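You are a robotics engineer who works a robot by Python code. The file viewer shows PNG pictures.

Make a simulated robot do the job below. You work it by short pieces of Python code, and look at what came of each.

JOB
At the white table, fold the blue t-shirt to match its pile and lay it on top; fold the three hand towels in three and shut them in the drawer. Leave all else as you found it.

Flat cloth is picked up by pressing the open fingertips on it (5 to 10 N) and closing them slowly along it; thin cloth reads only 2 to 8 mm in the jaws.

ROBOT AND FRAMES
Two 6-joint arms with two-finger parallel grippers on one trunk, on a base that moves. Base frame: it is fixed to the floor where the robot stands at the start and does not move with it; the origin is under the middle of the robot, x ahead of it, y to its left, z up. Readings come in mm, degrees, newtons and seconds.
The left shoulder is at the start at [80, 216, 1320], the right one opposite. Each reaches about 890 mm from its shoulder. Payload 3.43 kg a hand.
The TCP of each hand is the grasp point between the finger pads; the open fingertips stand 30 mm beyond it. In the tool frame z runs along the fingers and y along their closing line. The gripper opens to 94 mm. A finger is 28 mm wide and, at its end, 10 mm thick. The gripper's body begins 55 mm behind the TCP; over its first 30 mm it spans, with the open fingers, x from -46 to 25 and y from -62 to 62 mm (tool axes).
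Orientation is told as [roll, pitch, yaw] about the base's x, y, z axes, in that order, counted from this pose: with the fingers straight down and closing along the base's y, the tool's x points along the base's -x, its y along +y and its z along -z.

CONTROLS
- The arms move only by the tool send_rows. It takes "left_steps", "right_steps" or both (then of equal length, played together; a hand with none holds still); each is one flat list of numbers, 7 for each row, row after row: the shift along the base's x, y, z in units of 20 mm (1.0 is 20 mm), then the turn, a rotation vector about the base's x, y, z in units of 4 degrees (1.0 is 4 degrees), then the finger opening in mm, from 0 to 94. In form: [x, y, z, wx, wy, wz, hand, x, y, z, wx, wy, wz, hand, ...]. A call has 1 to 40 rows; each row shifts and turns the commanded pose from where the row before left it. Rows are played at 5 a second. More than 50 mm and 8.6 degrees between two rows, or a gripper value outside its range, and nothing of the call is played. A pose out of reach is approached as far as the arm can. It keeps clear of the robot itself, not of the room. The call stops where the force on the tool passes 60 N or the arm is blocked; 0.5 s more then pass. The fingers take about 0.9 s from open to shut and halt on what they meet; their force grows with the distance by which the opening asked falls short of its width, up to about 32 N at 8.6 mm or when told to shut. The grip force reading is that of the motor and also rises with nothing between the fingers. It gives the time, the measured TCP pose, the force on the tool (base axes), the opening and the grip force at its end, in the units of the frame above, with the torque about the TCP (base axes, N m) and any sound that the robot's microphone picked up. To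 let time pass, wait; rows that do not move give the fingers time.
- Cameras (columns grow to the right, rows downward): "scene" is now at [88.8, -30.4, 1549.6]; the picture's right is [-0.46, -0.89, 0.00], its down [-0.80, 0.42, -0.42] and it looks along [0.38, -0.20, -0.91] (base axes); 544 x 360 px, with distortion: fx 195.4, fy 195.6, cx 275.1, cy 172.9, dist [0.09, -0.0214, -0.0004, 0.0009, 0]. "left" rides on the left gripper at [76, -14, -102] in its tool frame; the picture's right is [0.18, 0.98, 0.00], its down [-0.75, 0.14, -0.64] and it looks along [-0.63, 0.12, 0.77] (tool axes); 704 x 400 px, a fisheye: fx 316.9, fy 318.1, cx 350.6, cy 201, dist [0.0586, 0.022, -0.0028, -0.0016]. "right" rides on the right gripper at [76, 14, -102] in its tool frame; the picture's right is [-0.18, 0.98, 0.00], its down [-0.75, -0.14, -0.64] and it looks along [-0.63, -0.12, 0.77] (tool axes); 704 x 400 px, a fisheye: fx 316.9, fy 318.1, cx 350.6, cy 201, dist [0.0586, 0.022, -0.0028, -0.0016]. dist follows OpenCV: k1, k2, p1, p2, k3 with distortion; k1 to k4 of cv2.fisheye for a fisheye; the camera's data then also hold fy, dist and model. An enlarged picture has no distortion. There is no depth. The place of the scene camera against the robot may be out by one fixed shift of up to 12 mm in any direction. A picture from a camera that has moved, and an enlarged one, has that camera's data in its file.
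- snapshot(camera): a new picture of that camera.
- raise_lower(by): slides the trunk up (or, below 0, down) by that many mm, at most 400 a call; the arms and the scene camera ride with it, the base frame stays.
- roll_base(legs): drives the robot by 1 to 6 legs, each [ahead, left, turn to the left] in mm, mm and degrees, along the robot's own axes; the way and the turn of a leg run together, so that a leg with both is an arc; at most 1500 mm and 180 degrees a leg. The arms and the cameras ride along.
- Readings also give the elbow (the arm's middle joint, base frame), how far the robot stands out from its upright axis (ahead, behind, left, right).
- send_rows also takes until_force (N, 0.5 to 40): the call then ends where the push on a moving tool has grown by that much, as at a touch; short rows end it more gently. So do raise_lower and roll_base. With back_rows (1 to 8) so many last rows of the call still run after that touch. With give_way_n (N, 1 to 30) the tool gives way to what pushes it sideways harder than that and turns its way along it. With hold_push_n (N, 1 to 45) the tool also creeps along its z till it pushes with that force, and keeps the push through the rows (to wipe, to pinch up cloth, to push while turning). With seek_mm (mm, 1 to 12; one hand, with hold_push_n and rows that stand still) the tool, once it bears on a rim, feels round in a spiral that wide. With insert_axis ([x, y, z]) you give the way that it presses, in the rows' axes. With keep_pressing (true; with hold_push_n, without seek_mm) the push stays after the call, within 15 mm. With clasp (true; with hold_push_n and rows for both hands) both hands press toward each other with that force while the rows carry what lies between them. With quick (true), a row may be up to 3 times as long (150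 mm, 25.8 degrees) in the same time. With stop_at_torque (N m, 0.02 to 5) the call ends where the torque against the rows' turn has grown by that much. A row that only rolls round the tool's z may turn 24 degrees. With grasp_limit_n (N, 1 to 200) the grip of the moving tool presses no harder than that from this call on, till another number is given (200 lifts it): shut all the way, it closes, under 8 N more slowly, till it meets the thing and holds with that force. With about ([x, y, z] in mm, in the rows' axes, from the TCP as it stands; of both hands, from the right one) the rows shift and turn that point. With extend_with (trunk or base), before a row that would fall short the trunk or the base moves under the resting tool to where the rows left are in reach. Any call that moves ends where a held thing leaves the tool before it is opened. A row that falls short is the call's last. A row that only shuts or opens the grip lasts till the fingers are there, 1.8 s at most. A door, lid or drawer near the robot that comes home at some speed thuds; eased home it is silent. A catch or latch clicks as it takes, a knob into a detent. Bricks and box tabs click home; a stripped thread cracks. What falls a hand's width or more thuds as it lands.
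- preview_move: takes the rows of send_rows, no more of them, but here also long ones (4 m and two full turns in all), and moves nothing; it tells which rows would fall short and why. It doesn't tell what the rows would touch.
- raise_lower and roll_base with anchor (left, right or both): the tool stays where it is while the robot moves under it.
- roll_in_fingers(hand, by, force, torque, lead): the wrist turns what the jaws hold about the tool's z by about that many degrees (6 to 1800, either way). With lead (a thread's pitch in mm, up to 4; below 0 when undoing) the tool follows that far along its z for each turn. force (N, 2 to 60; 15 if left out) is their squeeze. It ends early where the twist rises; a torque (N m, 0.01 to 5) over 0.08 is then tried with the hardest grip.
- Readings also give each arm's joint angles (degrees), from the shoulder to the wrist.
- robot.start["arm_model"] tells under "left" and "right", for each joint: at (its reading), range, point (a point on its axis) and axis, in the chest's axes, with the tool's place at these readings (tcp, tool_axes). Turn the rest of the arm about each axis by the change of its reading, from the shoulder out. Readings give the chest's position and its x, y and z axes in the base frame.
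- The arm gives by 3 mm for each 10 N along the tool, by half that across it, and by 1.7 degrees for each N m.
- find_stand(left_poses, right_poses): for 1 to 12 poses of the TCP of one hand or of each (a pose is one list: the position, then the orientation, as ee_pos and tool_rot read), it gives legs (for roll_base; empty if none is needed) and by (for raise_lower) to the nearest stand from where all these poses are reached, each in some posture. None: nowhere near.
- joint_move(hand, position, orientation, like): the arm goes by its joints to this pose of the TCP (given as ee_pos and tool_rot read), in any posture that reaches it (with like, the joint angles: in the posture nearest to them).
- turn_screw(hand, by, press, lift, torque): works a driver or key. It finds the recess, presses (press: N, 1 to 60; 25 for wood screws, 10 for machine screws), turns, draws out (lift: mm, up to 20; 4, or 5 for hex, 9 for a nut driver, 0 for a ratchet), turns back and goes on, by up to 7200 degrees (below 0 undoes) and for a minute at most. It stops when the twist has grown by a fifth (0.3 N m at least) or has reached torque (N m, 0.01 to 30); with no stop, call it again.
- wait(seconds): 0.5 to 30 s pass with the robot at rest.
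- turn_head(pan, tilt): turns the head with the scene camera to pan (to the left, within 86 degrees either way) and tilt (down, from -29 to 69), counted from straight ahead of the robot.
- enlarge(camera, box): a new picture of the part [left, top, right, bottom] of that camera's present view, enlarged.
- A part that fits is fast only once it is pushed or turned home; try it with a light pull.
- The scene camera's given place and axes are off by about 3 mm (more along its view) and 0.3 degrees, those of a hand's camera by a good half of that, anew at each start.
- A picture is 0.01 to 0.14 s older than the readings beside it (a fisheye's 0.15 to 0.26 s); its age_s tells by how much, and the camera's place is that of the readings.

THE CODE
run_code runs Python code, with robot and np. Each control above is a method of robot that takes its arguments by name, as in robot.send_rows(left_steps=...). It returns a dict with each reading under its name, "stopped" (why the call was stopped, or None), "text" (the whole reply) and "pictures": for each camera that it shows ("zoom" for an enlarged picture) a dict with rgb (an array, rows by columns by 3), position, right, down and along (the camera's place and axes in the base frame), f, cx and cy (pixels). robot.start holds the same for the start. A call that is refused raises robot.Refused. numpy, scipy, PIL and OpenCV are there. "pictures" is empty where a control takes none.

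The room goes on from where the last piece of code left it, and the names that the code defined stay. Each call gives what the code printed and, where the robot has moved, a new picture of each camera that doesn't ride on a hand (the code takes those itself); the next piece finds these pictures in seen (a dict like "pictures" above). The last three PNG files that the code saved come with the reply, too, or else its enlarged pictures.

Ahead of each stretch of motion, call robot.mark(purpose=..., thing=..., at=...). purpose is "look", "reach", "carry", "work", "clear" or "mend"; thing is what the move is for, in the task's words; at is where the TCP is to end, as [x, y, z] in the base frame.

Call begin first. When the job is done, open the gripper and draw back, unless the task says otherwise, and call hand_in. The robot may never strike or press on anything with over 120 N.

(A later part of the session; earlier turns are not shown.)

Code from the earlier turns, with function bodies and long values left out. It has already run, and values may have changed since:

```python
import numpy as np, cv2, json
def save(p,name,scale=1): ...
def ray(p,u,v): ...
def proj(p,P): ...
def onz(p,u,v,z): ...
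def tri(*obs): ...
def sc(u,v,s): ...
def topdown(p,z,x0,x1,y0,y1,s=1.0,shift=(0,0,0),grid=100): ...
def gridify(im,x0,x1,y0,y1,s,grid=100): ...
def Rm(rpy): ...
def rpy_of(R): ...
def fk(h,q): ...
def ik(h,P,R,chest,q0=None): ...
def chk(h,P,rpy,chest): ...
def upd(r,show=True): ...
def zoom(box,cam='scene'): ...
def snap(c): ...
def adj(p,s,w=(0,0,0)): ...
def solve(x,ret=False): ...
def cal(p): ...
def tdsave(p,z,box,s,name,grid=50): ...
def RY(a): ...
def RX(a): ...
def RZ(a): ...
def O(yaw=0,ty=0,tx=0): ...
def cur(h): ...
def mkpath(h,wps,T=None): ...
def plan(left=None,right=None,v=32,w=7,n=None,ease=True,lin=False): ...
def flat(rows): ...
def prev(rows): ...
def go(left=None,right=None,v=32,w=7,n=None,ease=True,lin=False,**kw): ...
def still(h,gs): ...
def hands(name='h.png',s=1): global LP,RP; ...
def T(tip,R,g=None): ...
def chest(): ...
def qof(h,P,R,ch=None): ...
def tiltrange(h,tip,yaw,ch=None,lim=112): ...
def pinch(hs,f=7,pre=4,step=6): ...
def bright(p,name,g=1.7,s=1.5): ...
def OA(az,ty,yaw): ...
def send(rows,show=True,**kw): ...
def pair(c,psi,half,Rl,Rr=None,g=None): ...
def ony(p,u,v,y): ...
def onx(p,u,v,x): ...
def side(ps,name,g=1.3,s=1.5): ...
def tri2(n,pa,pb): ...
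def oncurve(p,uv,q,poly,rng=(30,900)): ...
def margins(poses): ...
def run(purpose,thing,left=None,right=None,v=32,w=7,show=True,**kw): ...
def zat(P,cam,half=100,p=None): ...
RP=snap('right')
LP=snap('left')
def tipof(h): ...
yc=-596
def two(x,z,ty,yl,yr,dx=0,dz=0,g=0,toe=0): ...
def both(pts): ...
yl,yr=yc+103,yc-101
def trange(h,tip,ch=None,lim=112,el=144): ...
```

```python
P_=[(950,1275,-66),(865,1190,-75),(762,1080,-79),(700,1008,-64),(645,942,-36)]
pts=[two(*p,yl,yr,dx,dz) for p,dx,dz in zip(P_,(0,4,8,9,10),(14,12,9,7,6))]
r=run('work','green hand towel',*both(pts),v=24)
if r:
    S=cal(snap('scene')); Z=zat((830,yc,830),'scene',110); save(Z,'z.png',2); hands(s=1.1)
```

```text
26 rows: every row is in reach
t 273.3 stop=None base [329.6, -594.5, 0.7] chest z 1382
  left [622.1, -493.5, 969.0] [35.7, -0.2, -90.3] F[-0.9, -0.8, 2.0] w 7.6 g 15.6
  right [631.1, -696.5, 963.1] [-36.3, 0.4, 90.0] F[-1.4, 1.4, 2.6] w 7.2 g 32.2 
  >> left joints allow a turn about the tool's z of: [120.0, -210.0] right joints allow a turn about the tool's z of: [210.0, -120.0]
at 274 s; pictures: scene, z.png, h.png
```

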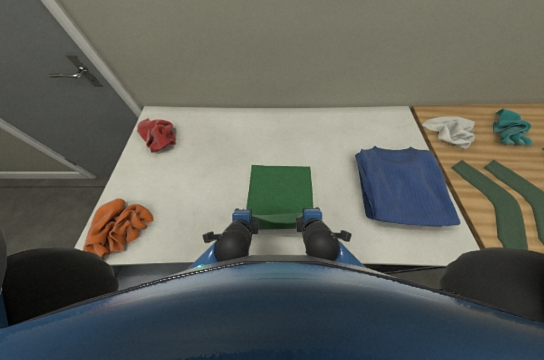

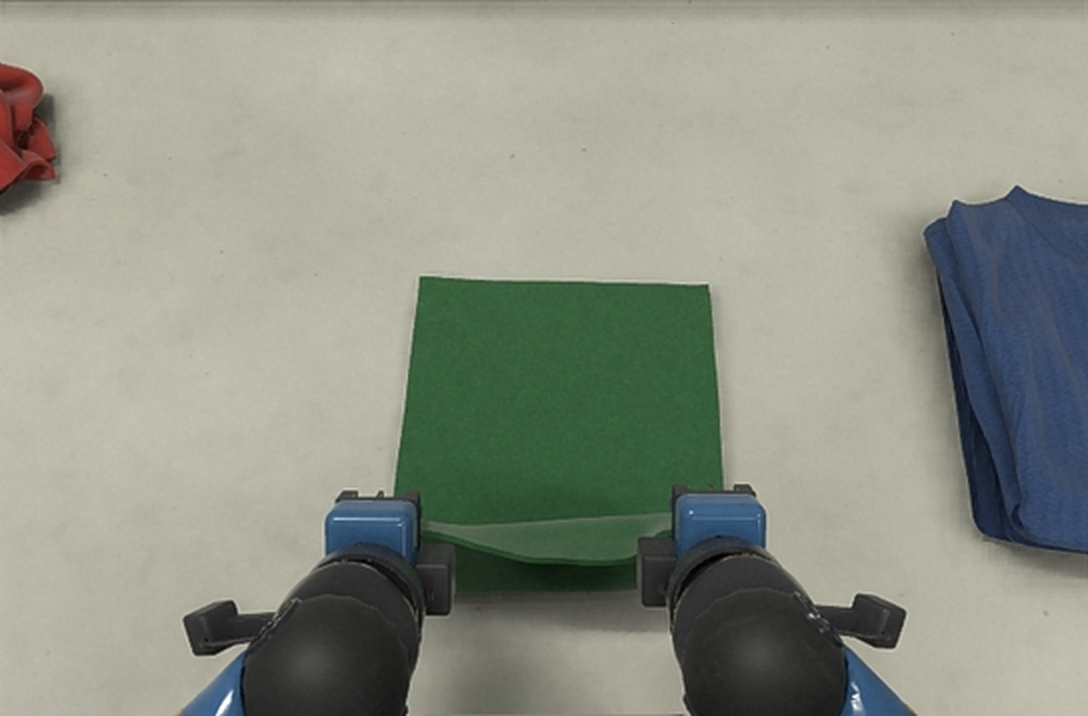

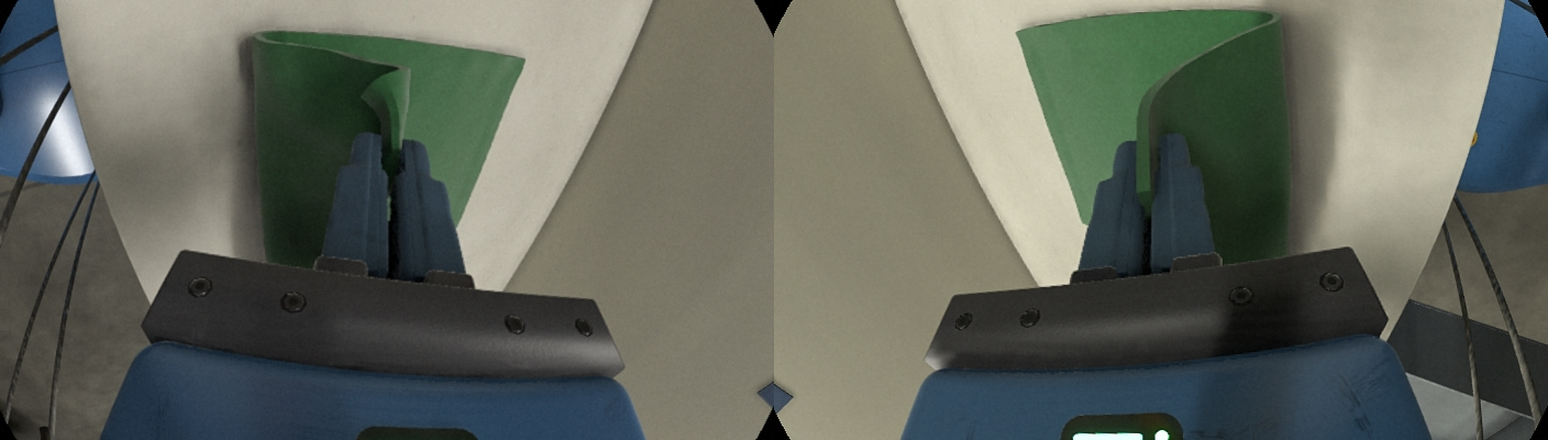

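```python
FL=onz(Z,*sc(420,276,2),824); FR=onz(Z,*sc(709,285,2),824); print(FL,FR,np.linalg.norm(FL-FR))
print(onz(Z,*sc(395,492,2),824),onz(Z,*sc(724,484,2),824),'nose',onz(Z,*sc(550,591,2),840))
print('L cam FL',onz(LP,*sc(525,59,1.1),824),'R cam FR',onz(RP,*sc(1018-774.4,33,1.1),824))
ZLp=zoom([200,0,420,220],'left'); ZRp=zoom([280,0,500,220],'right'); side([ZLp,ZRp],'a.png',1.5,1.1)
```

```text
[ 923.66062114 -476.28489968  824.        ] [ 914.3200133  -752.98441118  824.        ] 276.8571231113777
[ 706.33717145 -469.7392146   824.        ] [ 714.8065245  -749.32366389  824.        ] nose [ 619.55414177 -601.23826306  840.        ]
L cam FL [ 924.32125967 -477.46244143  824.        ] R cam FR [ 915.84406083 -746.65006508  824.        ]
at 274 s; pictures: a.png
```

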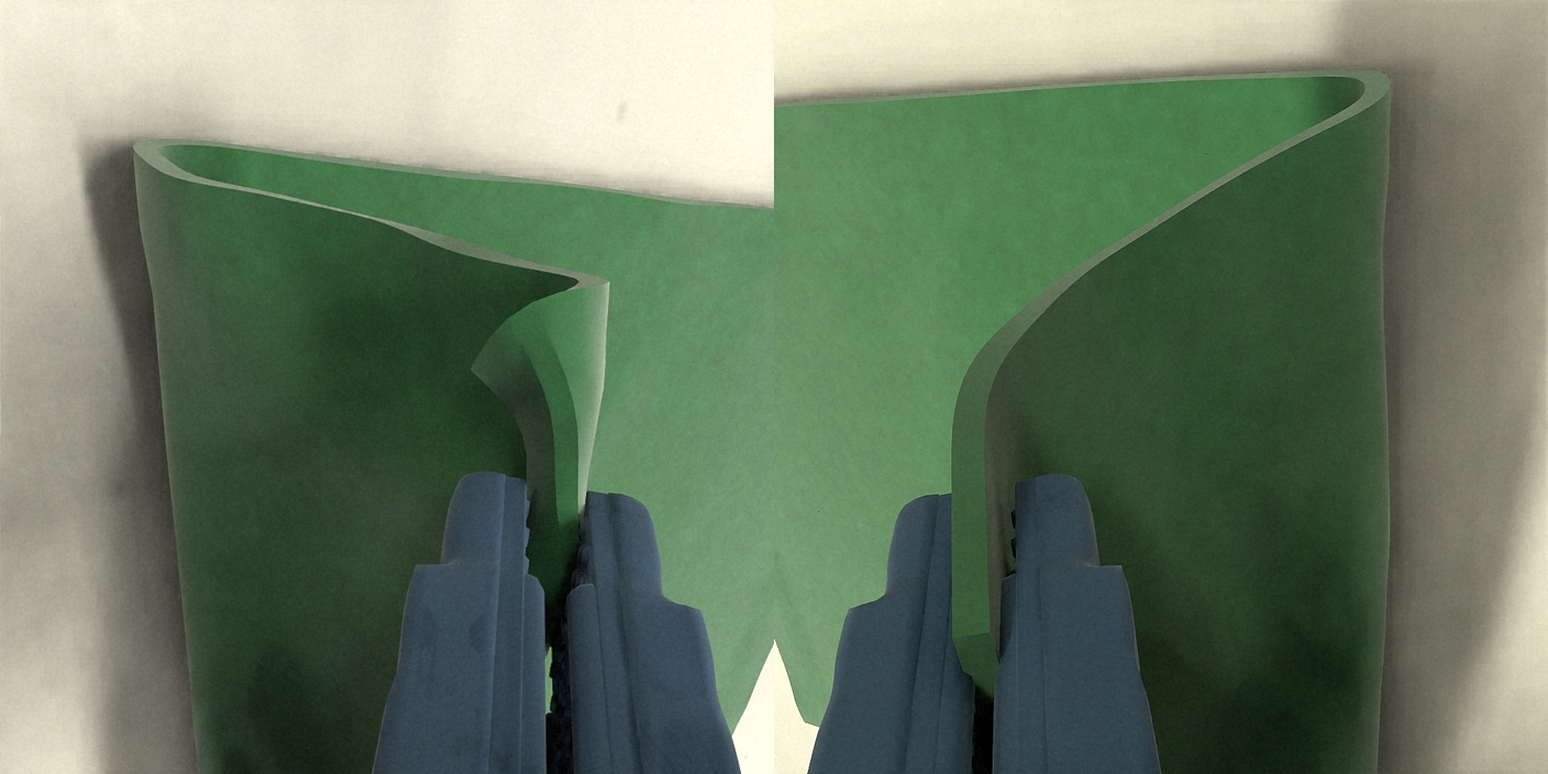

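```python
def curve(p,uvs,ys,s=1.1,off=0):
    X=np.array([ony(p,*sc(u-off,v,s),y) for (u,v),y in zip(uvs,ys)]); return X
# right edge
print(onz(ZRp,*sc(1100-774.4,86,1.1),823),onz(ZRp,*sc(1300-774.4,73,1.1),823))
uv=[(1300,73),(1355,73),(1378,88),(1345,112),(1230,178),(1100,258),(1020,322),(975,385),(970,500),(972,635)]
XR=curve(ZRp,uv,[-744,-743,-742,-740,-735,-729,-725,-722,-719,-716],off=774.4); print(XR.round())
lr=np.linalg.norm(np.diff(XR,axis=0),axis=1).sum(); print('R',lr+914.5-XR[0,0])
print(onz(ZLp,*sc(400,166,1.1),823),onz(ZLp,*sc(220,143,1.1),823))
uv=[(220,143),(165,142),(145,152),(185,177),(300,202),(400,228),(500,262),(595,280),(520,312),(478,368)]
XL=curve(ZLp,uv,[-468,-468,-468,-467,-466,-465,-464,-463,-464,-466]); print(XL.round())
ll=np.linalg.norm(np.diff(XL,axis=0),axis=1).sum(); print('L',ll+924-XL[0,0])
print(tipof('left'),tipof('right'))
```

```text
[ 699.10702765 -743.06581224  823.        ] [ 651.78149545 -741.22506745  823.        ]
[[ 644. -744.  842.]
 [ 634. -743.  842.]
 [ 626. -742.  852.]
 [ 629. -740.  857.]
 [ 641. -735.  875.]
 [ 655. -729.  896.]
 [ 659. -725.  915.]
 [ 655. -722.  932.]
 [ 637. -719.  958.]
 [ 621. -716.  979.]]
R 443.9915469346431
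[ 680.6000613 -467.121637   823.       ] [ 637.10496145 -464.75966459  823.        ]
[[ 643. -468.  808.]
 [ 630. -468.  810.]
 [ 622. -468.  820.]
 [ 623. -467.  841.]
 [ 638. -466.  859.]
 [ 650. -465.  878.]
 [ 658. -464.  899.]
 [ 670. -463.  912.]
 [ 646. -464.  922.]
 [ 629. -466.  937.]]
L 461.57492051019733
[ 639.6055511  -493.67670187  944.63764262] [ 648.86039536 -696.66879185  938.92274073]
at 274 s; pictures: none, as the robot has not moved
```

```python
Lw=[T((683,-498,915),OA(0,-18,-90),0),T((714,-501,882),OA(0,-5,-90),0),T((731,-503,842),OA(0,3,-90),0)]
Rw=[T((681,-705,910),OA(0,-18,90),0),T((706,-712,878),OA(0,-5,90),0),T((719,-715,842),OA(0,3,90),0)]
r=run('work','green hand towel',Lw,Rw,v=20)
if r:
    Z=zat((760,yc,830),'scene',90); save(Z,'z.png',2); hands(s=1.1)
```

```text
10 rows: every row is in reach
t 276.0 stop=None base [329.6, -594.5, 0.7] chest z 1382
  left [733.3, -502.5, 872.5] [-2.9, 0.1, -90.2] F[-1.4, -1.0, 1.9] w 4.8 g 6.1
  right [720.7, -714.5, 872.2] [3.2, -0.3, 90.0] F[-3.3, 3.1, 3.6] w 7.2 g 32.1 
  >> left joints allow a turn about the tool's z of: [100.0, -240.0] right joints allow a turn about the tool's z of: [240.0, -90.0]
at 277 s; pictures: scene, z.png, h.png
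```

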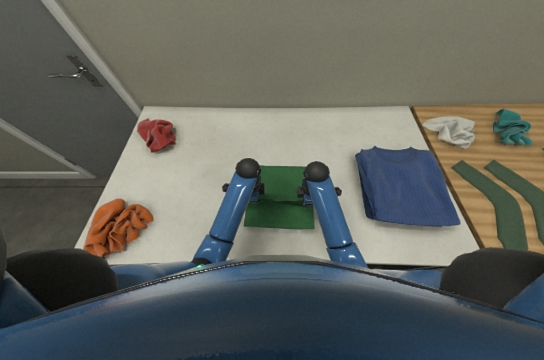

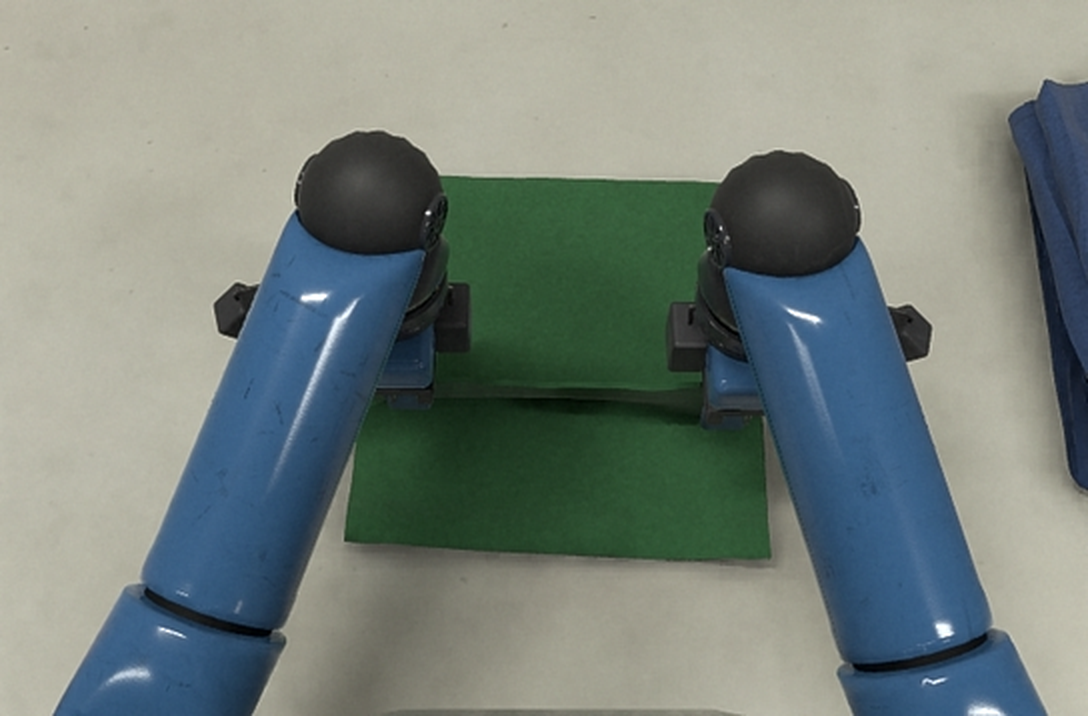

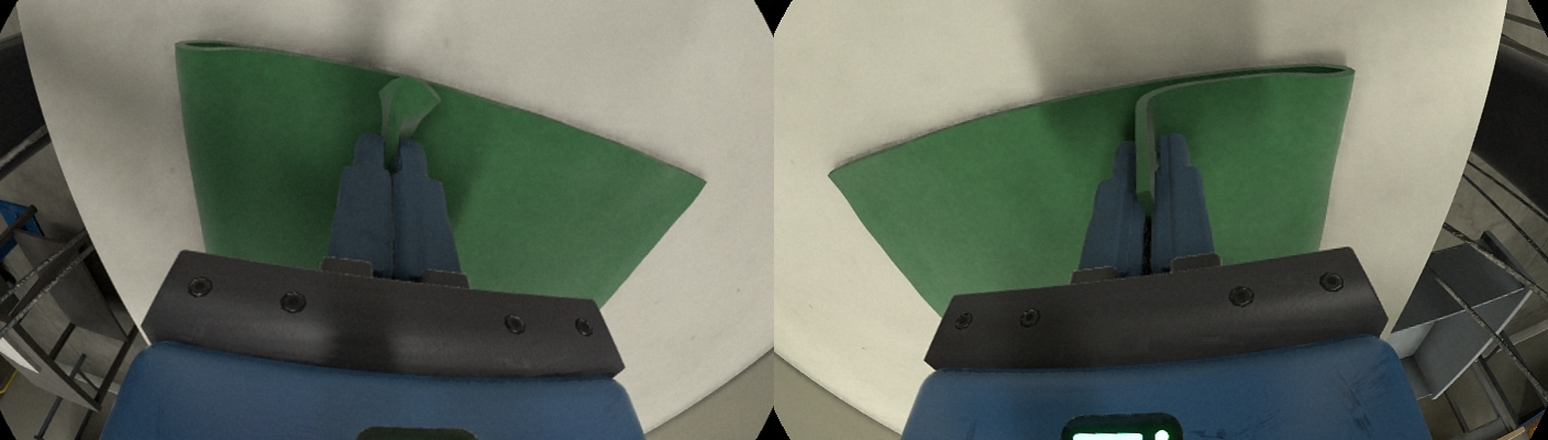

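```python
print('nose',onz(Z,*sc(345,542,2),828),onz(Z,*sc(770,558,2),828),onz(LP,*sc(176,43,1.1),828),onz(RP,*sc(1354-774.4,70,1.1),828))
print('far',onz(LP,*sc(706,181,1.1),824),onz(RP,*sc(829-774.4,175,1.1),824))
ZLp=zoom([270,30,450,210],'left'); ZRp=zoom([260,30,440,210],'right'); side([ZLp,ZRp],'a.png',1.7,1.1)
```

```text
nose [ 631.70762234 -465.61456795  828.        ] [ 622.79265317 -744.39716946  828.        ] [ 627.4194101  -465.74867012  828.        ] [ 622.60318325 -738.60130584  828.        ]
far [ 925.09235208 -476.12606292  824.        ] [ 914.87213843 -748.43833574  824.        ]
at 277 s; pictures: a.png
```

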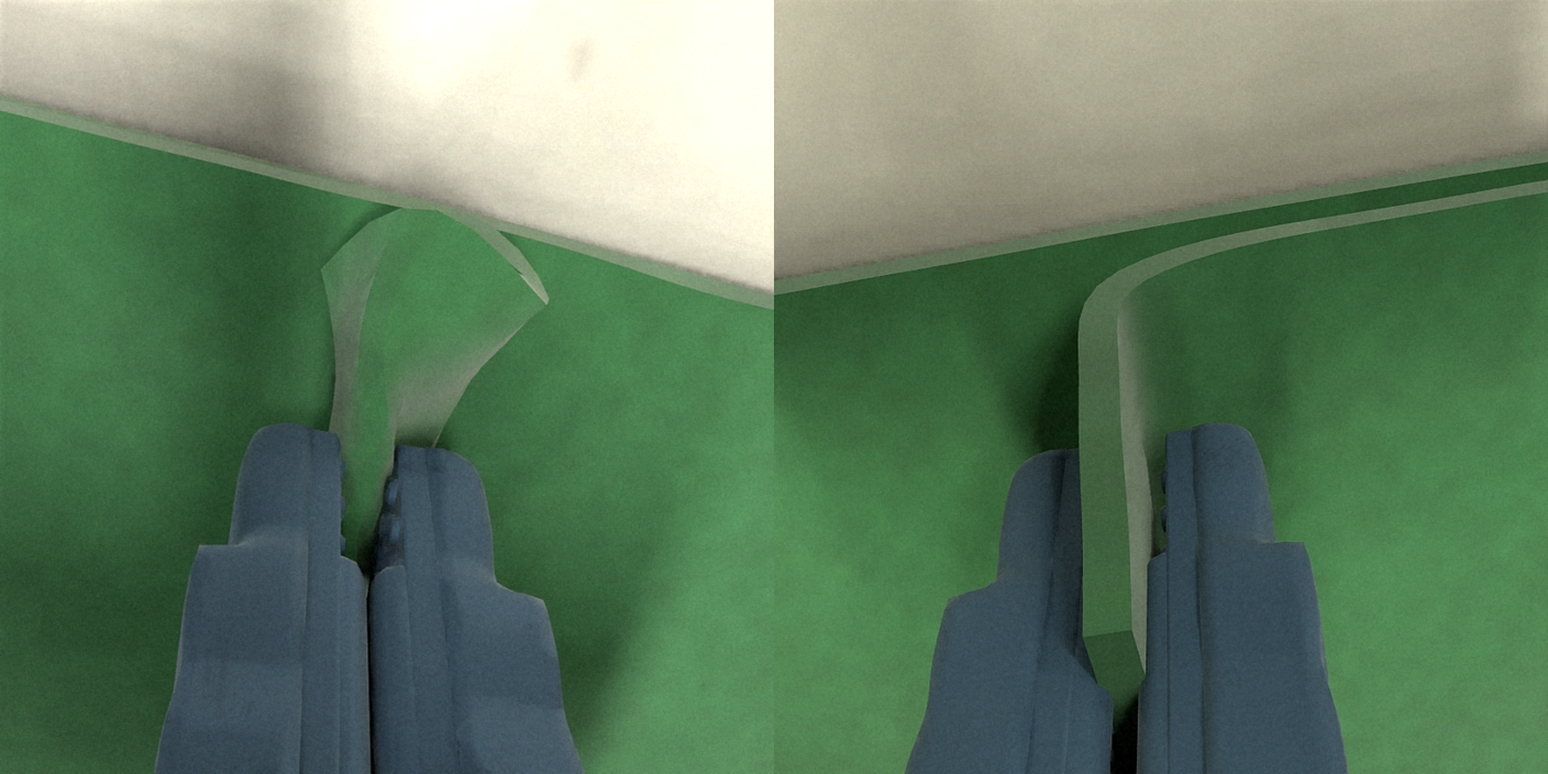

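```python
RL=OA(-2,2,-90); RR=OA(-2,2,90)
Lw=[T((749,-503,841),OA(0,3,-90),40),T((785,-503,841),OA(0,3,-90),40),T((850,-504,858),RL,40),T((911,-504,848),RL,40)]
Rw=[T((737,-715,843),OA(0,3,90),40),T((775,-716,843),OA(0,3,90),40),T((842,-719,858),RR,40),T((903,-722,848),RR,40)]
robot.mark(purpose='clear',thing='green hand towel',at=[float(x) for x in Lw[0][0]])
go([Lw[0]],[Rw[0]],n=3,ease=False)
r=run('reach','green hand towel',Lw[1:],Rw[1:],v=24)
Z=zat((760,yc,830),'scene',90); save(Z,'z.png',2); hands(s=1.1)
```

```text
t 277.8 stop=None base [329.6, -594.5, 0.7] chest z 1382
  left [750.3, -503.4, 870.4] [-2.9, 0.0, -89.6] F[-2.3, -0.1, 1.1] w 40.0 g 0.0
  right [738.9, -715.2, 873.0] [3.2, 0.2, 90.1] F[-3.8, 1.7, 0.5] w 39.6 g 0.1 
  >> left joints allow a turn about the tool's z of: [100.0, -240.0] right joints allow a turn about the tool's z of: [240.0, -90.0]
9 rows: every row is in reach
t 280.1 stop=None base [329.5, -594.5, 0.7] chest z 1382
  left [911.8, -503.9, 878.5] [-2.3, 0.1, -92.2] F[-1.7, -0.3, 1.4] w 40.0 g 0.0
  right [903.4, -722.2, 878.0] [1.8, 0.1, 87.8] F[-3.9, 2.3, 2.4] w 39.6 g 0.0 
  >> left joints allow a turn about the tool's z of: [90.0, -250.0] right joints allow a turn about the tool's z of: [250.0, -90.0]
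at 280 s; pictures: scene, z.png, h.png
```

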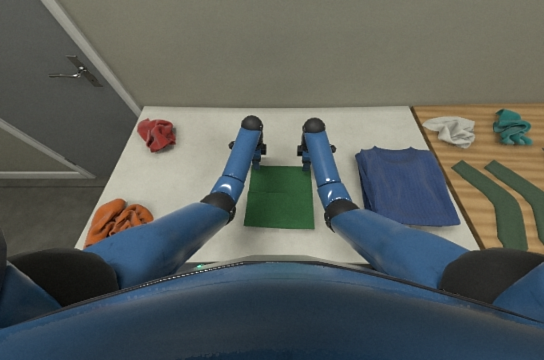

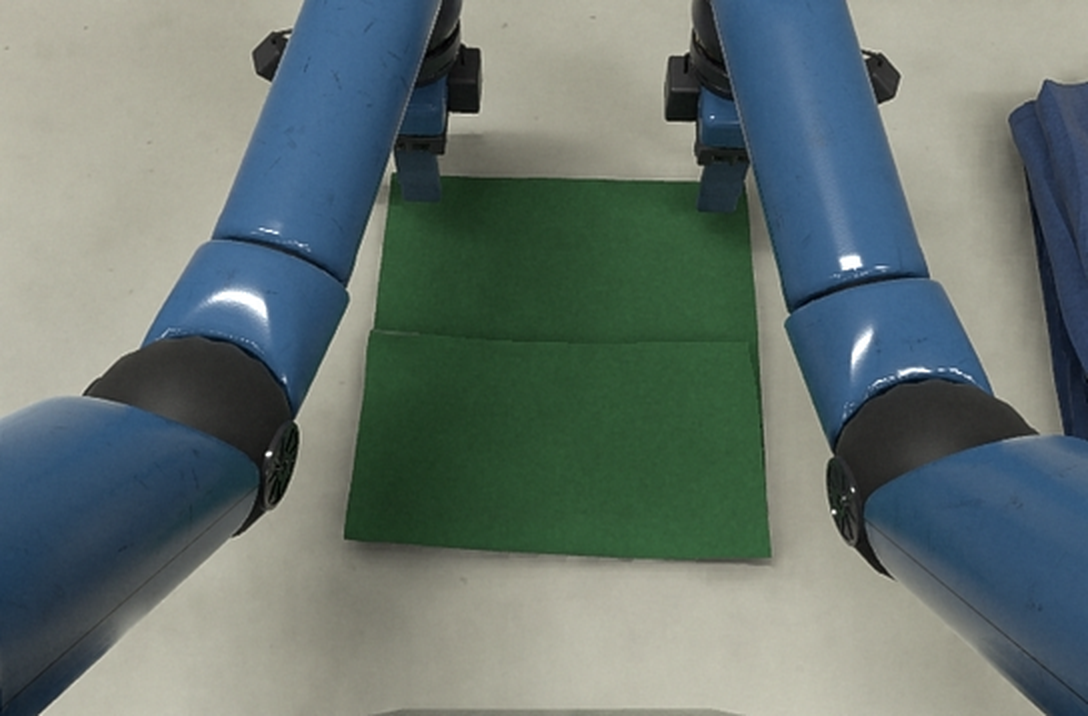

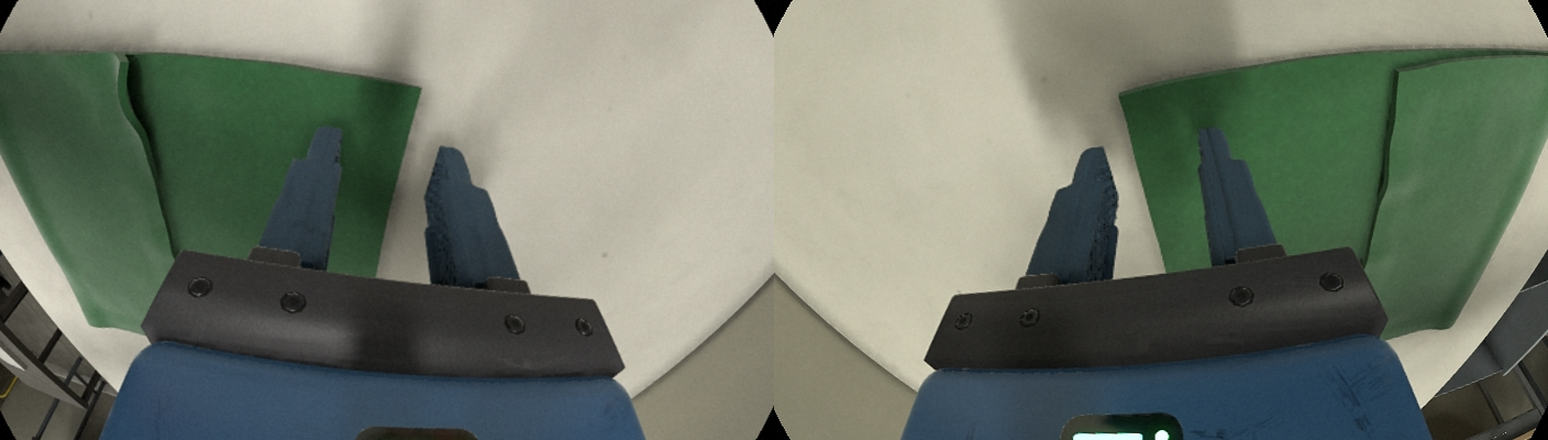

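```python
print('flap',onz(Z,*sc(369,331,2),829),onz(Z,*sc(560,342,2),829),onz(Z,*sc(748,342,2),829))
eL=[onz(LP,*sc(u,v,1.1),824) for u,v in[(421,88),(400,175),(377,275)]]; eR=[onz(RP,*sc(u-774.4,v,1.1),824) for u,v in[(1119,94),(1140,180),(1165,272)]]
print(np.round(eL),np.round(eR))
xl=np.interp(504,[-e[1] for e in eL],[e[0] for e in eL]); xr=np.interp(-722,[e[1] for e in eR],[e[0] for e in eR]); print(xl,xr)
robot.mark(purpose='reach',thing='green hand towel',at=[float(xl-13),-504.,857.])
go([T((xl-13,-504,826.5),OA(-2,3,-90),40)],[T((xr-13,-722,826.5),OA(-2,3,90),40)],n=2,ease=False,show=False)
pinch(['left','right'],7,pre=4,step=6)
ZLp=zoom([270,30,450,210],'left'); ZRp=zoom([260,30,440,210],'right'); side([ZLp,ZRp],'a.png',1.7,1.0)
```

```text
flap [ 783.7895593  -469.78895591  829.        ] [ 775.69904078 -607.82840014  829.        ] [ 776.27670587 -742.73550881  829.        ]
[[ 922. -476.  824.]
 [ 920. -524.  824.]
 [ 919. -605.  824.]] [[ 915. -750.  824.]
 [ 918. -701.  824.]
 [ 920. -628.  824.]]
920.9963031077051 916.6981843043658
t 285.6 stop=None base [329.5, -594.5, 0.7] chest z 1382
  left [909.1, -504.4, 853.2] [-2.8, -0.1, -92.1] F[-1.2, -0.9, 6.7] w 4.4 g 32.4
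  right [904.6, -721.9, 853.1] [3.0, -0.4, 87.9] F[-3.2, 3.4, 5.7] w 4.8 g 32.1 
  >> left joints allow a turn about the tool's z of: [90.0, -250.0] right joints allow a turn about the tool's z of: [250.0, -90.0]
at 286 s; pictures: scene, a.png
```

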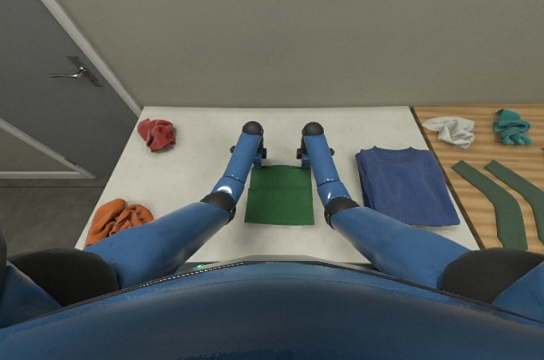

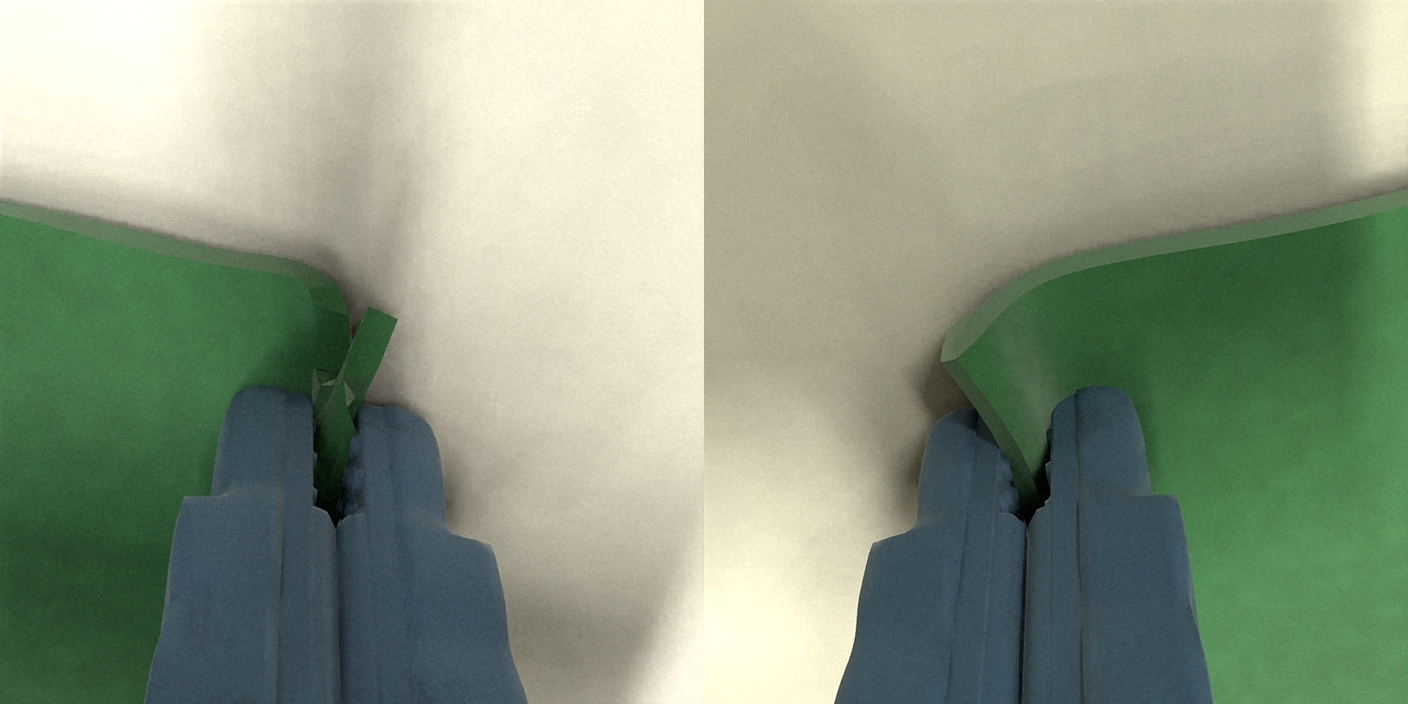

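```python
Z=zat((760,yc,830),'scene',90); save(Z,'z.png',2)
def greenmask(p,col='green'):
    a=p['rgb'].astype(float); r,g,b=a[...,0],a[...,1],a[...,2]
    if col=='green': return (g>1.25*r)&(g>1.15*b)
    return (r>1.45*g)&(r>1.6*b)
def outline(p,z,box,col='green'):
    x0,x1,y0,y1=box
    im=topdown(p,z,x0,x1,y0,y1,1.0); m=greenmask({'rgb':im},col)
    return m,im
m,im=outline(Z,828,(560,980,-800,-420))
for y in (-490,-550,-610,-670,-730):
    col=m[:,int(-420-y)]; i=np.where(col)[0]; print(y,980-i.max(),980-i.min())
for x in (670,750,800):
    row=m[int(980-x)]; i=np.where(row)[0]; print(x,-420-i.min(),-420-i.max())
```

```text
-490 646 903
-550 641 915
-610 638 918
-670 637 915
-730 639 887
670 -467 -745
750 -471 -747
800 -475 -749
at 286 s; pictures: z.png
```

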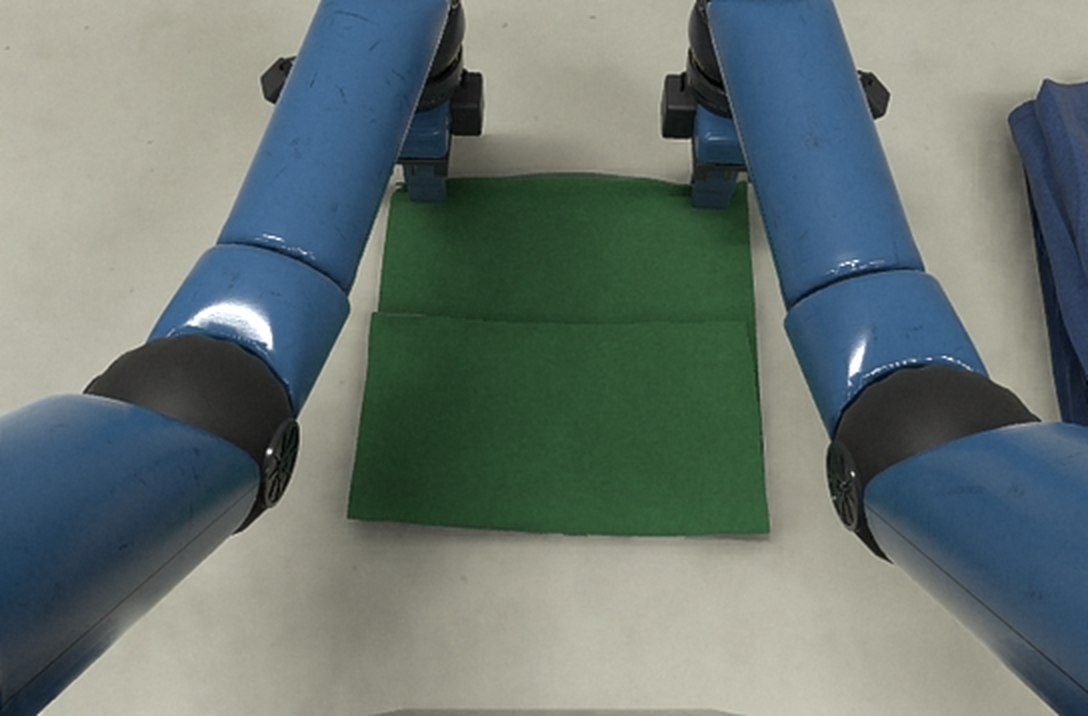

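```python
arc=[(893,868,0),(850,912,-10),(790,924,-24),(735,898,-35),(697,849,-40)]
Lw=[T((x+2,-504+k*1.6,z),OA(-2,ty,-90),0) for k,(x,z,ty) in enumerate(arc)]
Rw=[T((x-4,-722+k*1.6,z),OA(-2,ty,90),0) for k,(x,z,ty) in enumerate(arc)]
r=run('work','green hand towel',Lw,Rw,v=22)
if r:
    Z=zat((760,yc,830),'scene',90); save(Z,'z.png',2); hands(s=1.1)
```

```text
16 rows: every row is in reach
t 289.4 stop=None base [329.6, -594.5, 0.7] chest z 1382
  left [680.5, -497.0, 869.3] [39.9, -0.1, -91.9] F[-0.2, -0.5, 1.4] w 4.0 g 31.9
  right [674.0, -715.1, 869.3] [-39.8, 0.1, 88.1] F[-1.2, 1.7, 2.8] w 4.4 g 31.8 
  >> left joints allow a turn about the tool's z of: [120.0, -220.0] right joints allow a turn about the tool's z of: [210.0, -120.0]
at 289 s; pictures: scene, z.png, h.png
```

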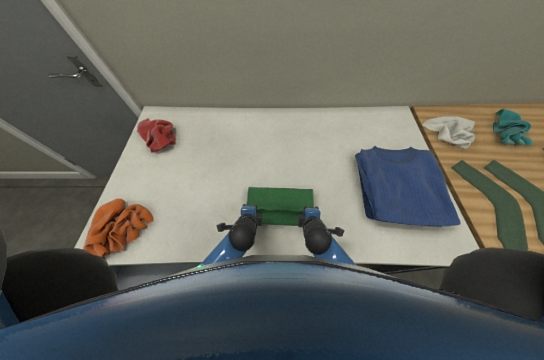

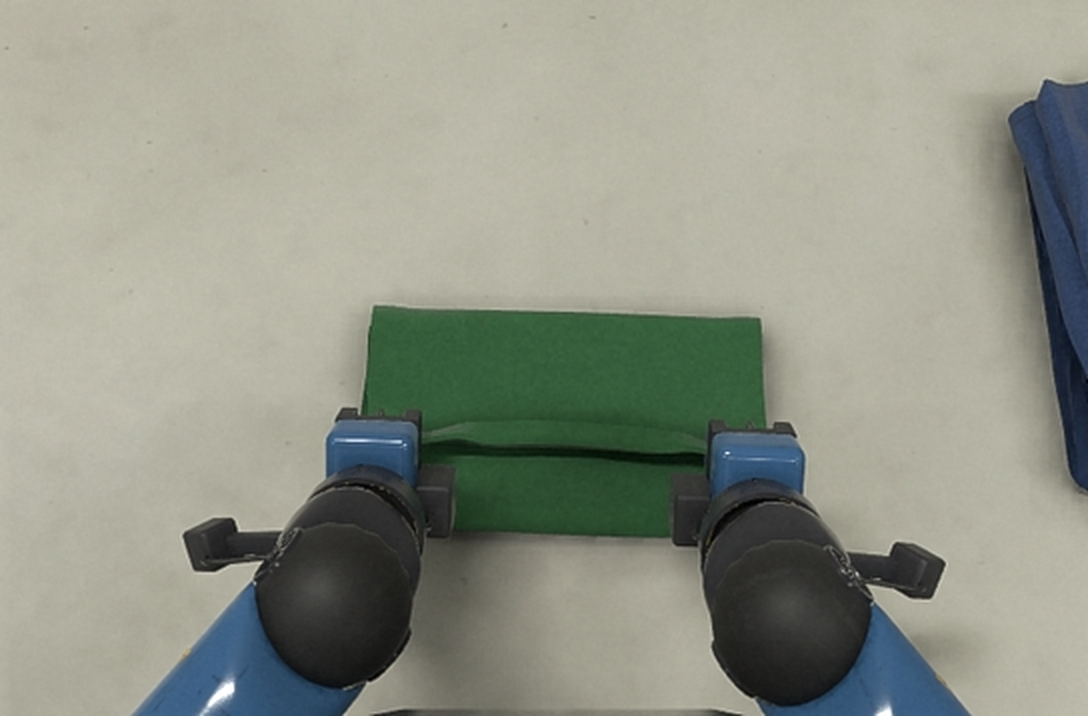

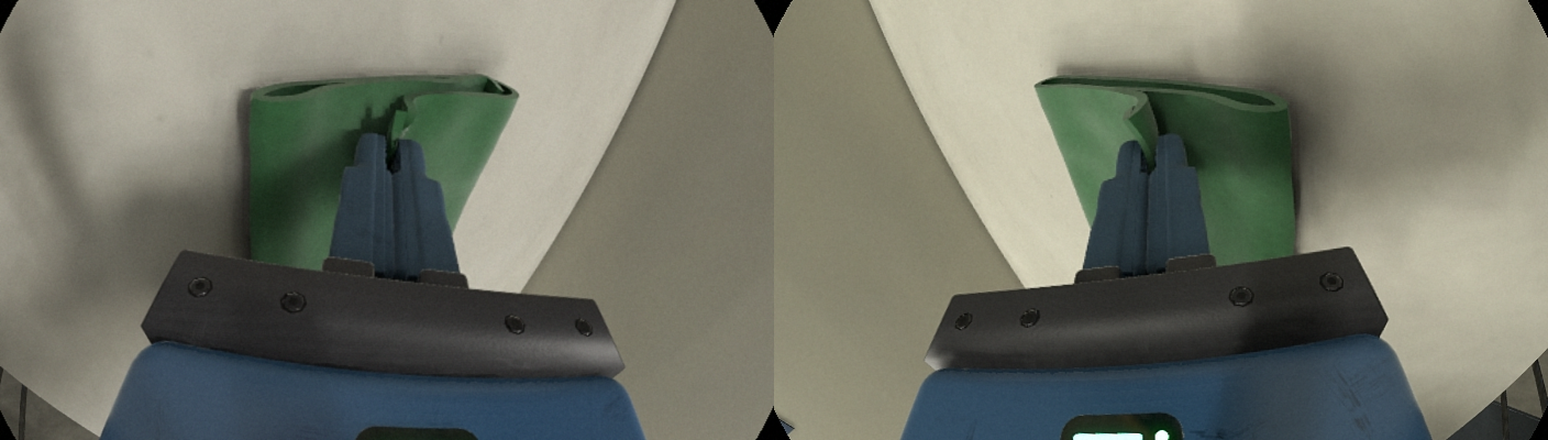

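```python
print('far nose',onz(Z,*sc(374,306,2),835),onz(Z,*sc(761,319,2),835),'near',onz(Z,*sc(560,534,2),828))
print('L',onz(LP,*sc(251,95,1.1),828),onz(LP,*sc(518,93,1.1),833),'R',onz(RP,*sc(1288-774.4,103,1.1),828),onz(RP,*sc(1035-774.4,86,1.1),833))
ZLp=zoom([215,40,485,190],'left'); ZRp=zoom([220,40,490,190],'right'); side([ZLp,ZRp],'a.png',1.7,1.1)
```

```text
far nose [ 800.96740845 -473.01426067  835.        ] [ 791.70338519 -752.52439152  835.        ] near [ 637.76812114 -607.43858513  828.        ]
L [ 647.74015868 -465.59590823  828.        ] [ 826.06386671 -482.24626455  833.        ] R [ 641.43749397 -741.60638685  828.        ] [ 802.02016391 -745.88797789  833.        ]
at 289 s; pictures: a.png
```

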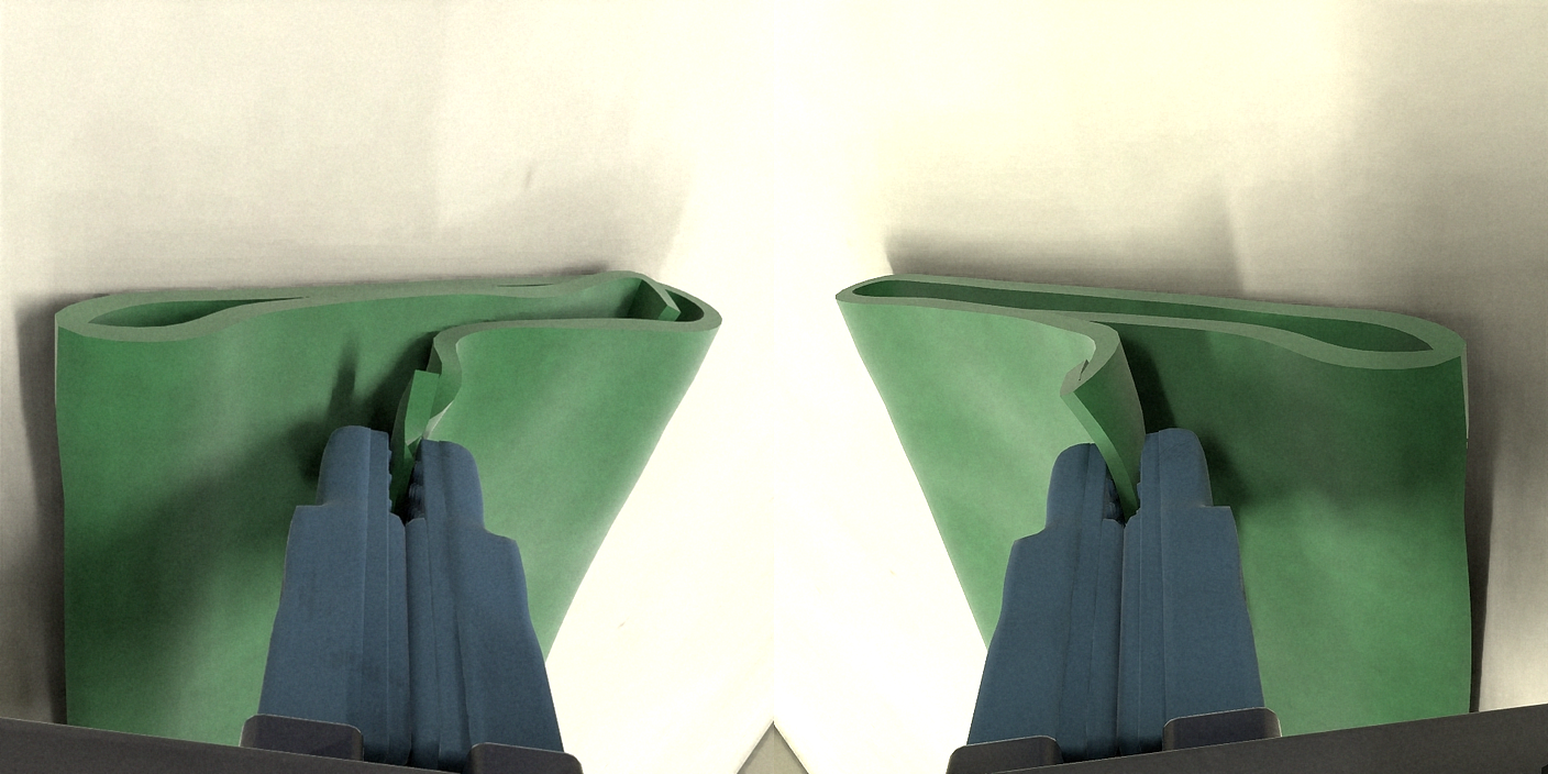

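```python
Lw=[T((700,-497,853),OA(-2,-38,-90),26),T((672,-497,850),OA(-2,-24,-90),30),T((660,-499,858),OA(-2,-4,-90),62)]
Rw=[T((694,-715,853),OA(-2,-38,90),26),T((666,-715,850),OA(-2,-24,90),30),T((653,-712,858),OA(-2,-4,90),62)]
robot.mark(purpose='clear',thing='green hand towel',at=[float(x) for x in Lw[-1][0]])
r1,_=plan([Lw[0]],[Rw[0]],n=2,ease=False)
send(r1,show=False)
go(Lw[1:],Rw[1:],v=14,w=6)
Z=zat((730,yc,830),'scene',70); save(Z,'z.png',2)
hands(s=1.1)
```

```text
t 292.4 stop=None base [329.6, -594.5, 0.7] chest z 1382
  left [658.0, -498.5, 887.6] [4.2, -0.1, -92.1] F[-1.4, 0.2, 1.3] w 62.4 g 0.0
  right [651.4, -712.2, 888.5] [-4.3, 0.3, 88.2] F[-2.5, 3.4, 0.0] w 62.0 g 0.0 
  >> left joints allow a turn about the tool's z of: [100.0, -230.0] right joints allow a turn about the tool's z of: [230.0, -100.0]
at 292 s; pictures: scene, z.png, h.png
```

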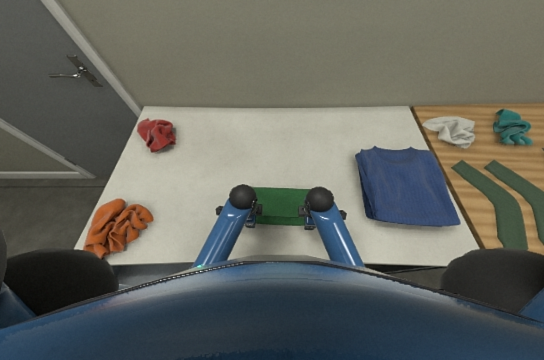

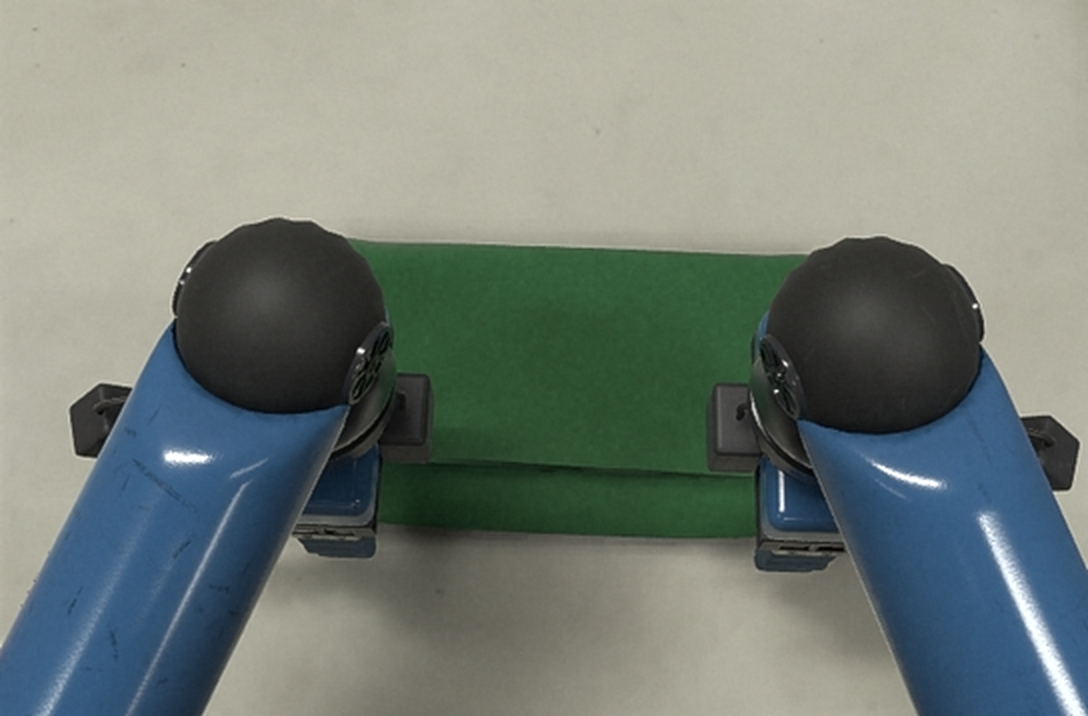

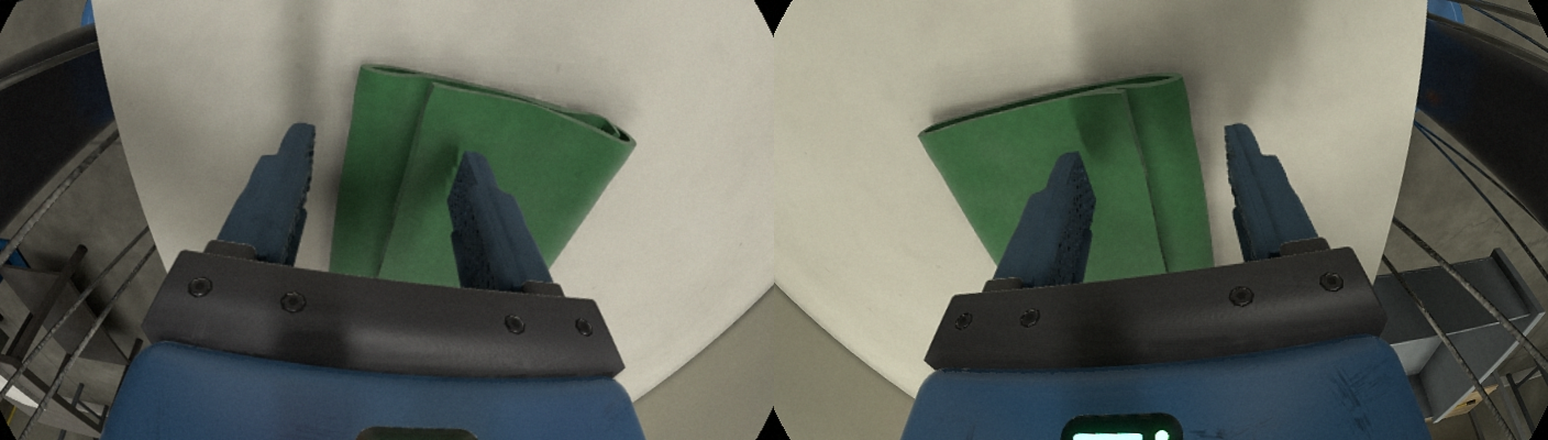

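```python
print('top edge',[onz(Z,*sc(u,v,2),836).round() for u,v in[(440,460),(570,464),(700,473)]],'nose',[onz(Z,*sc(u,v,2),828).round() for u,v in[(390,524),(570,535),(745,538)]],'far',[onz(Z,*sc(u,v,2),835).round() for u,v in[(360,241),(570,247),(790,256)]])
print('L nose',[onz(LP,*sc(u,v,1.1),828).round() for u,v in[(360,68),(343,170),(330,270)]],'edge',[onz(LP,*sc(u,v,1.1),836).round() for u,v in[(433,84),(402,180),(380,272)]],onz(LP,*sc(636,143,1.1),835).round())
print('R nose',[onz(RP,*sc(u-774.4,v,1.1),828).round() for u,v in[(1183,76),(1202,170),(1214,265)]],'edge',[onz(RP,*sc(u-774.4,v,1.1),836).round() for u,v in[(1126,90),(1148,180),(1166,270)]],onz(RP,*sc(918-774.4,134,1.1),835).round())
ZLp=zoom([310,40,600,190],'left'); ZRp=zoom([110,40,400,190],'right'); side([ZLp,ZRp],'a.png',1.7,1.1)
```

```text
top edge [array([ 673., -543.,  836.]), array([ 672., -611.,  836.]), array([ 667., -678.,  836.])] nose [array([ 642., -518.,  828.]), array([ 637., -610.,  828.]), array([ 636., -700.,  828.])] far [array([ 800., -493.,  835.]), array([ 797., -611.,  835.]), array([ 792., -734.,  835.])]
L nose [array([ 646., -467.,  828.]), array([ 643., -523.,  828.]), array([ 639., -605.,  828.])] edge [array([ 679., -468.,  836.]), array([ 674., -521.,  836.]), array([ 672., -595.,  836.])] [ 811. -477.  835.]
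R nose [array([ 639., -740.,  828.]), array([ 639., -687.,  828.]), array([ 641., -611.,  828.])] edge [array([ 665., -741.,  836.]), array([ 667., -691.,  836.]), array([ 672., -620.,  836.])] [ 793. -748.  835.]
at 292 s; pictures: a.png
```

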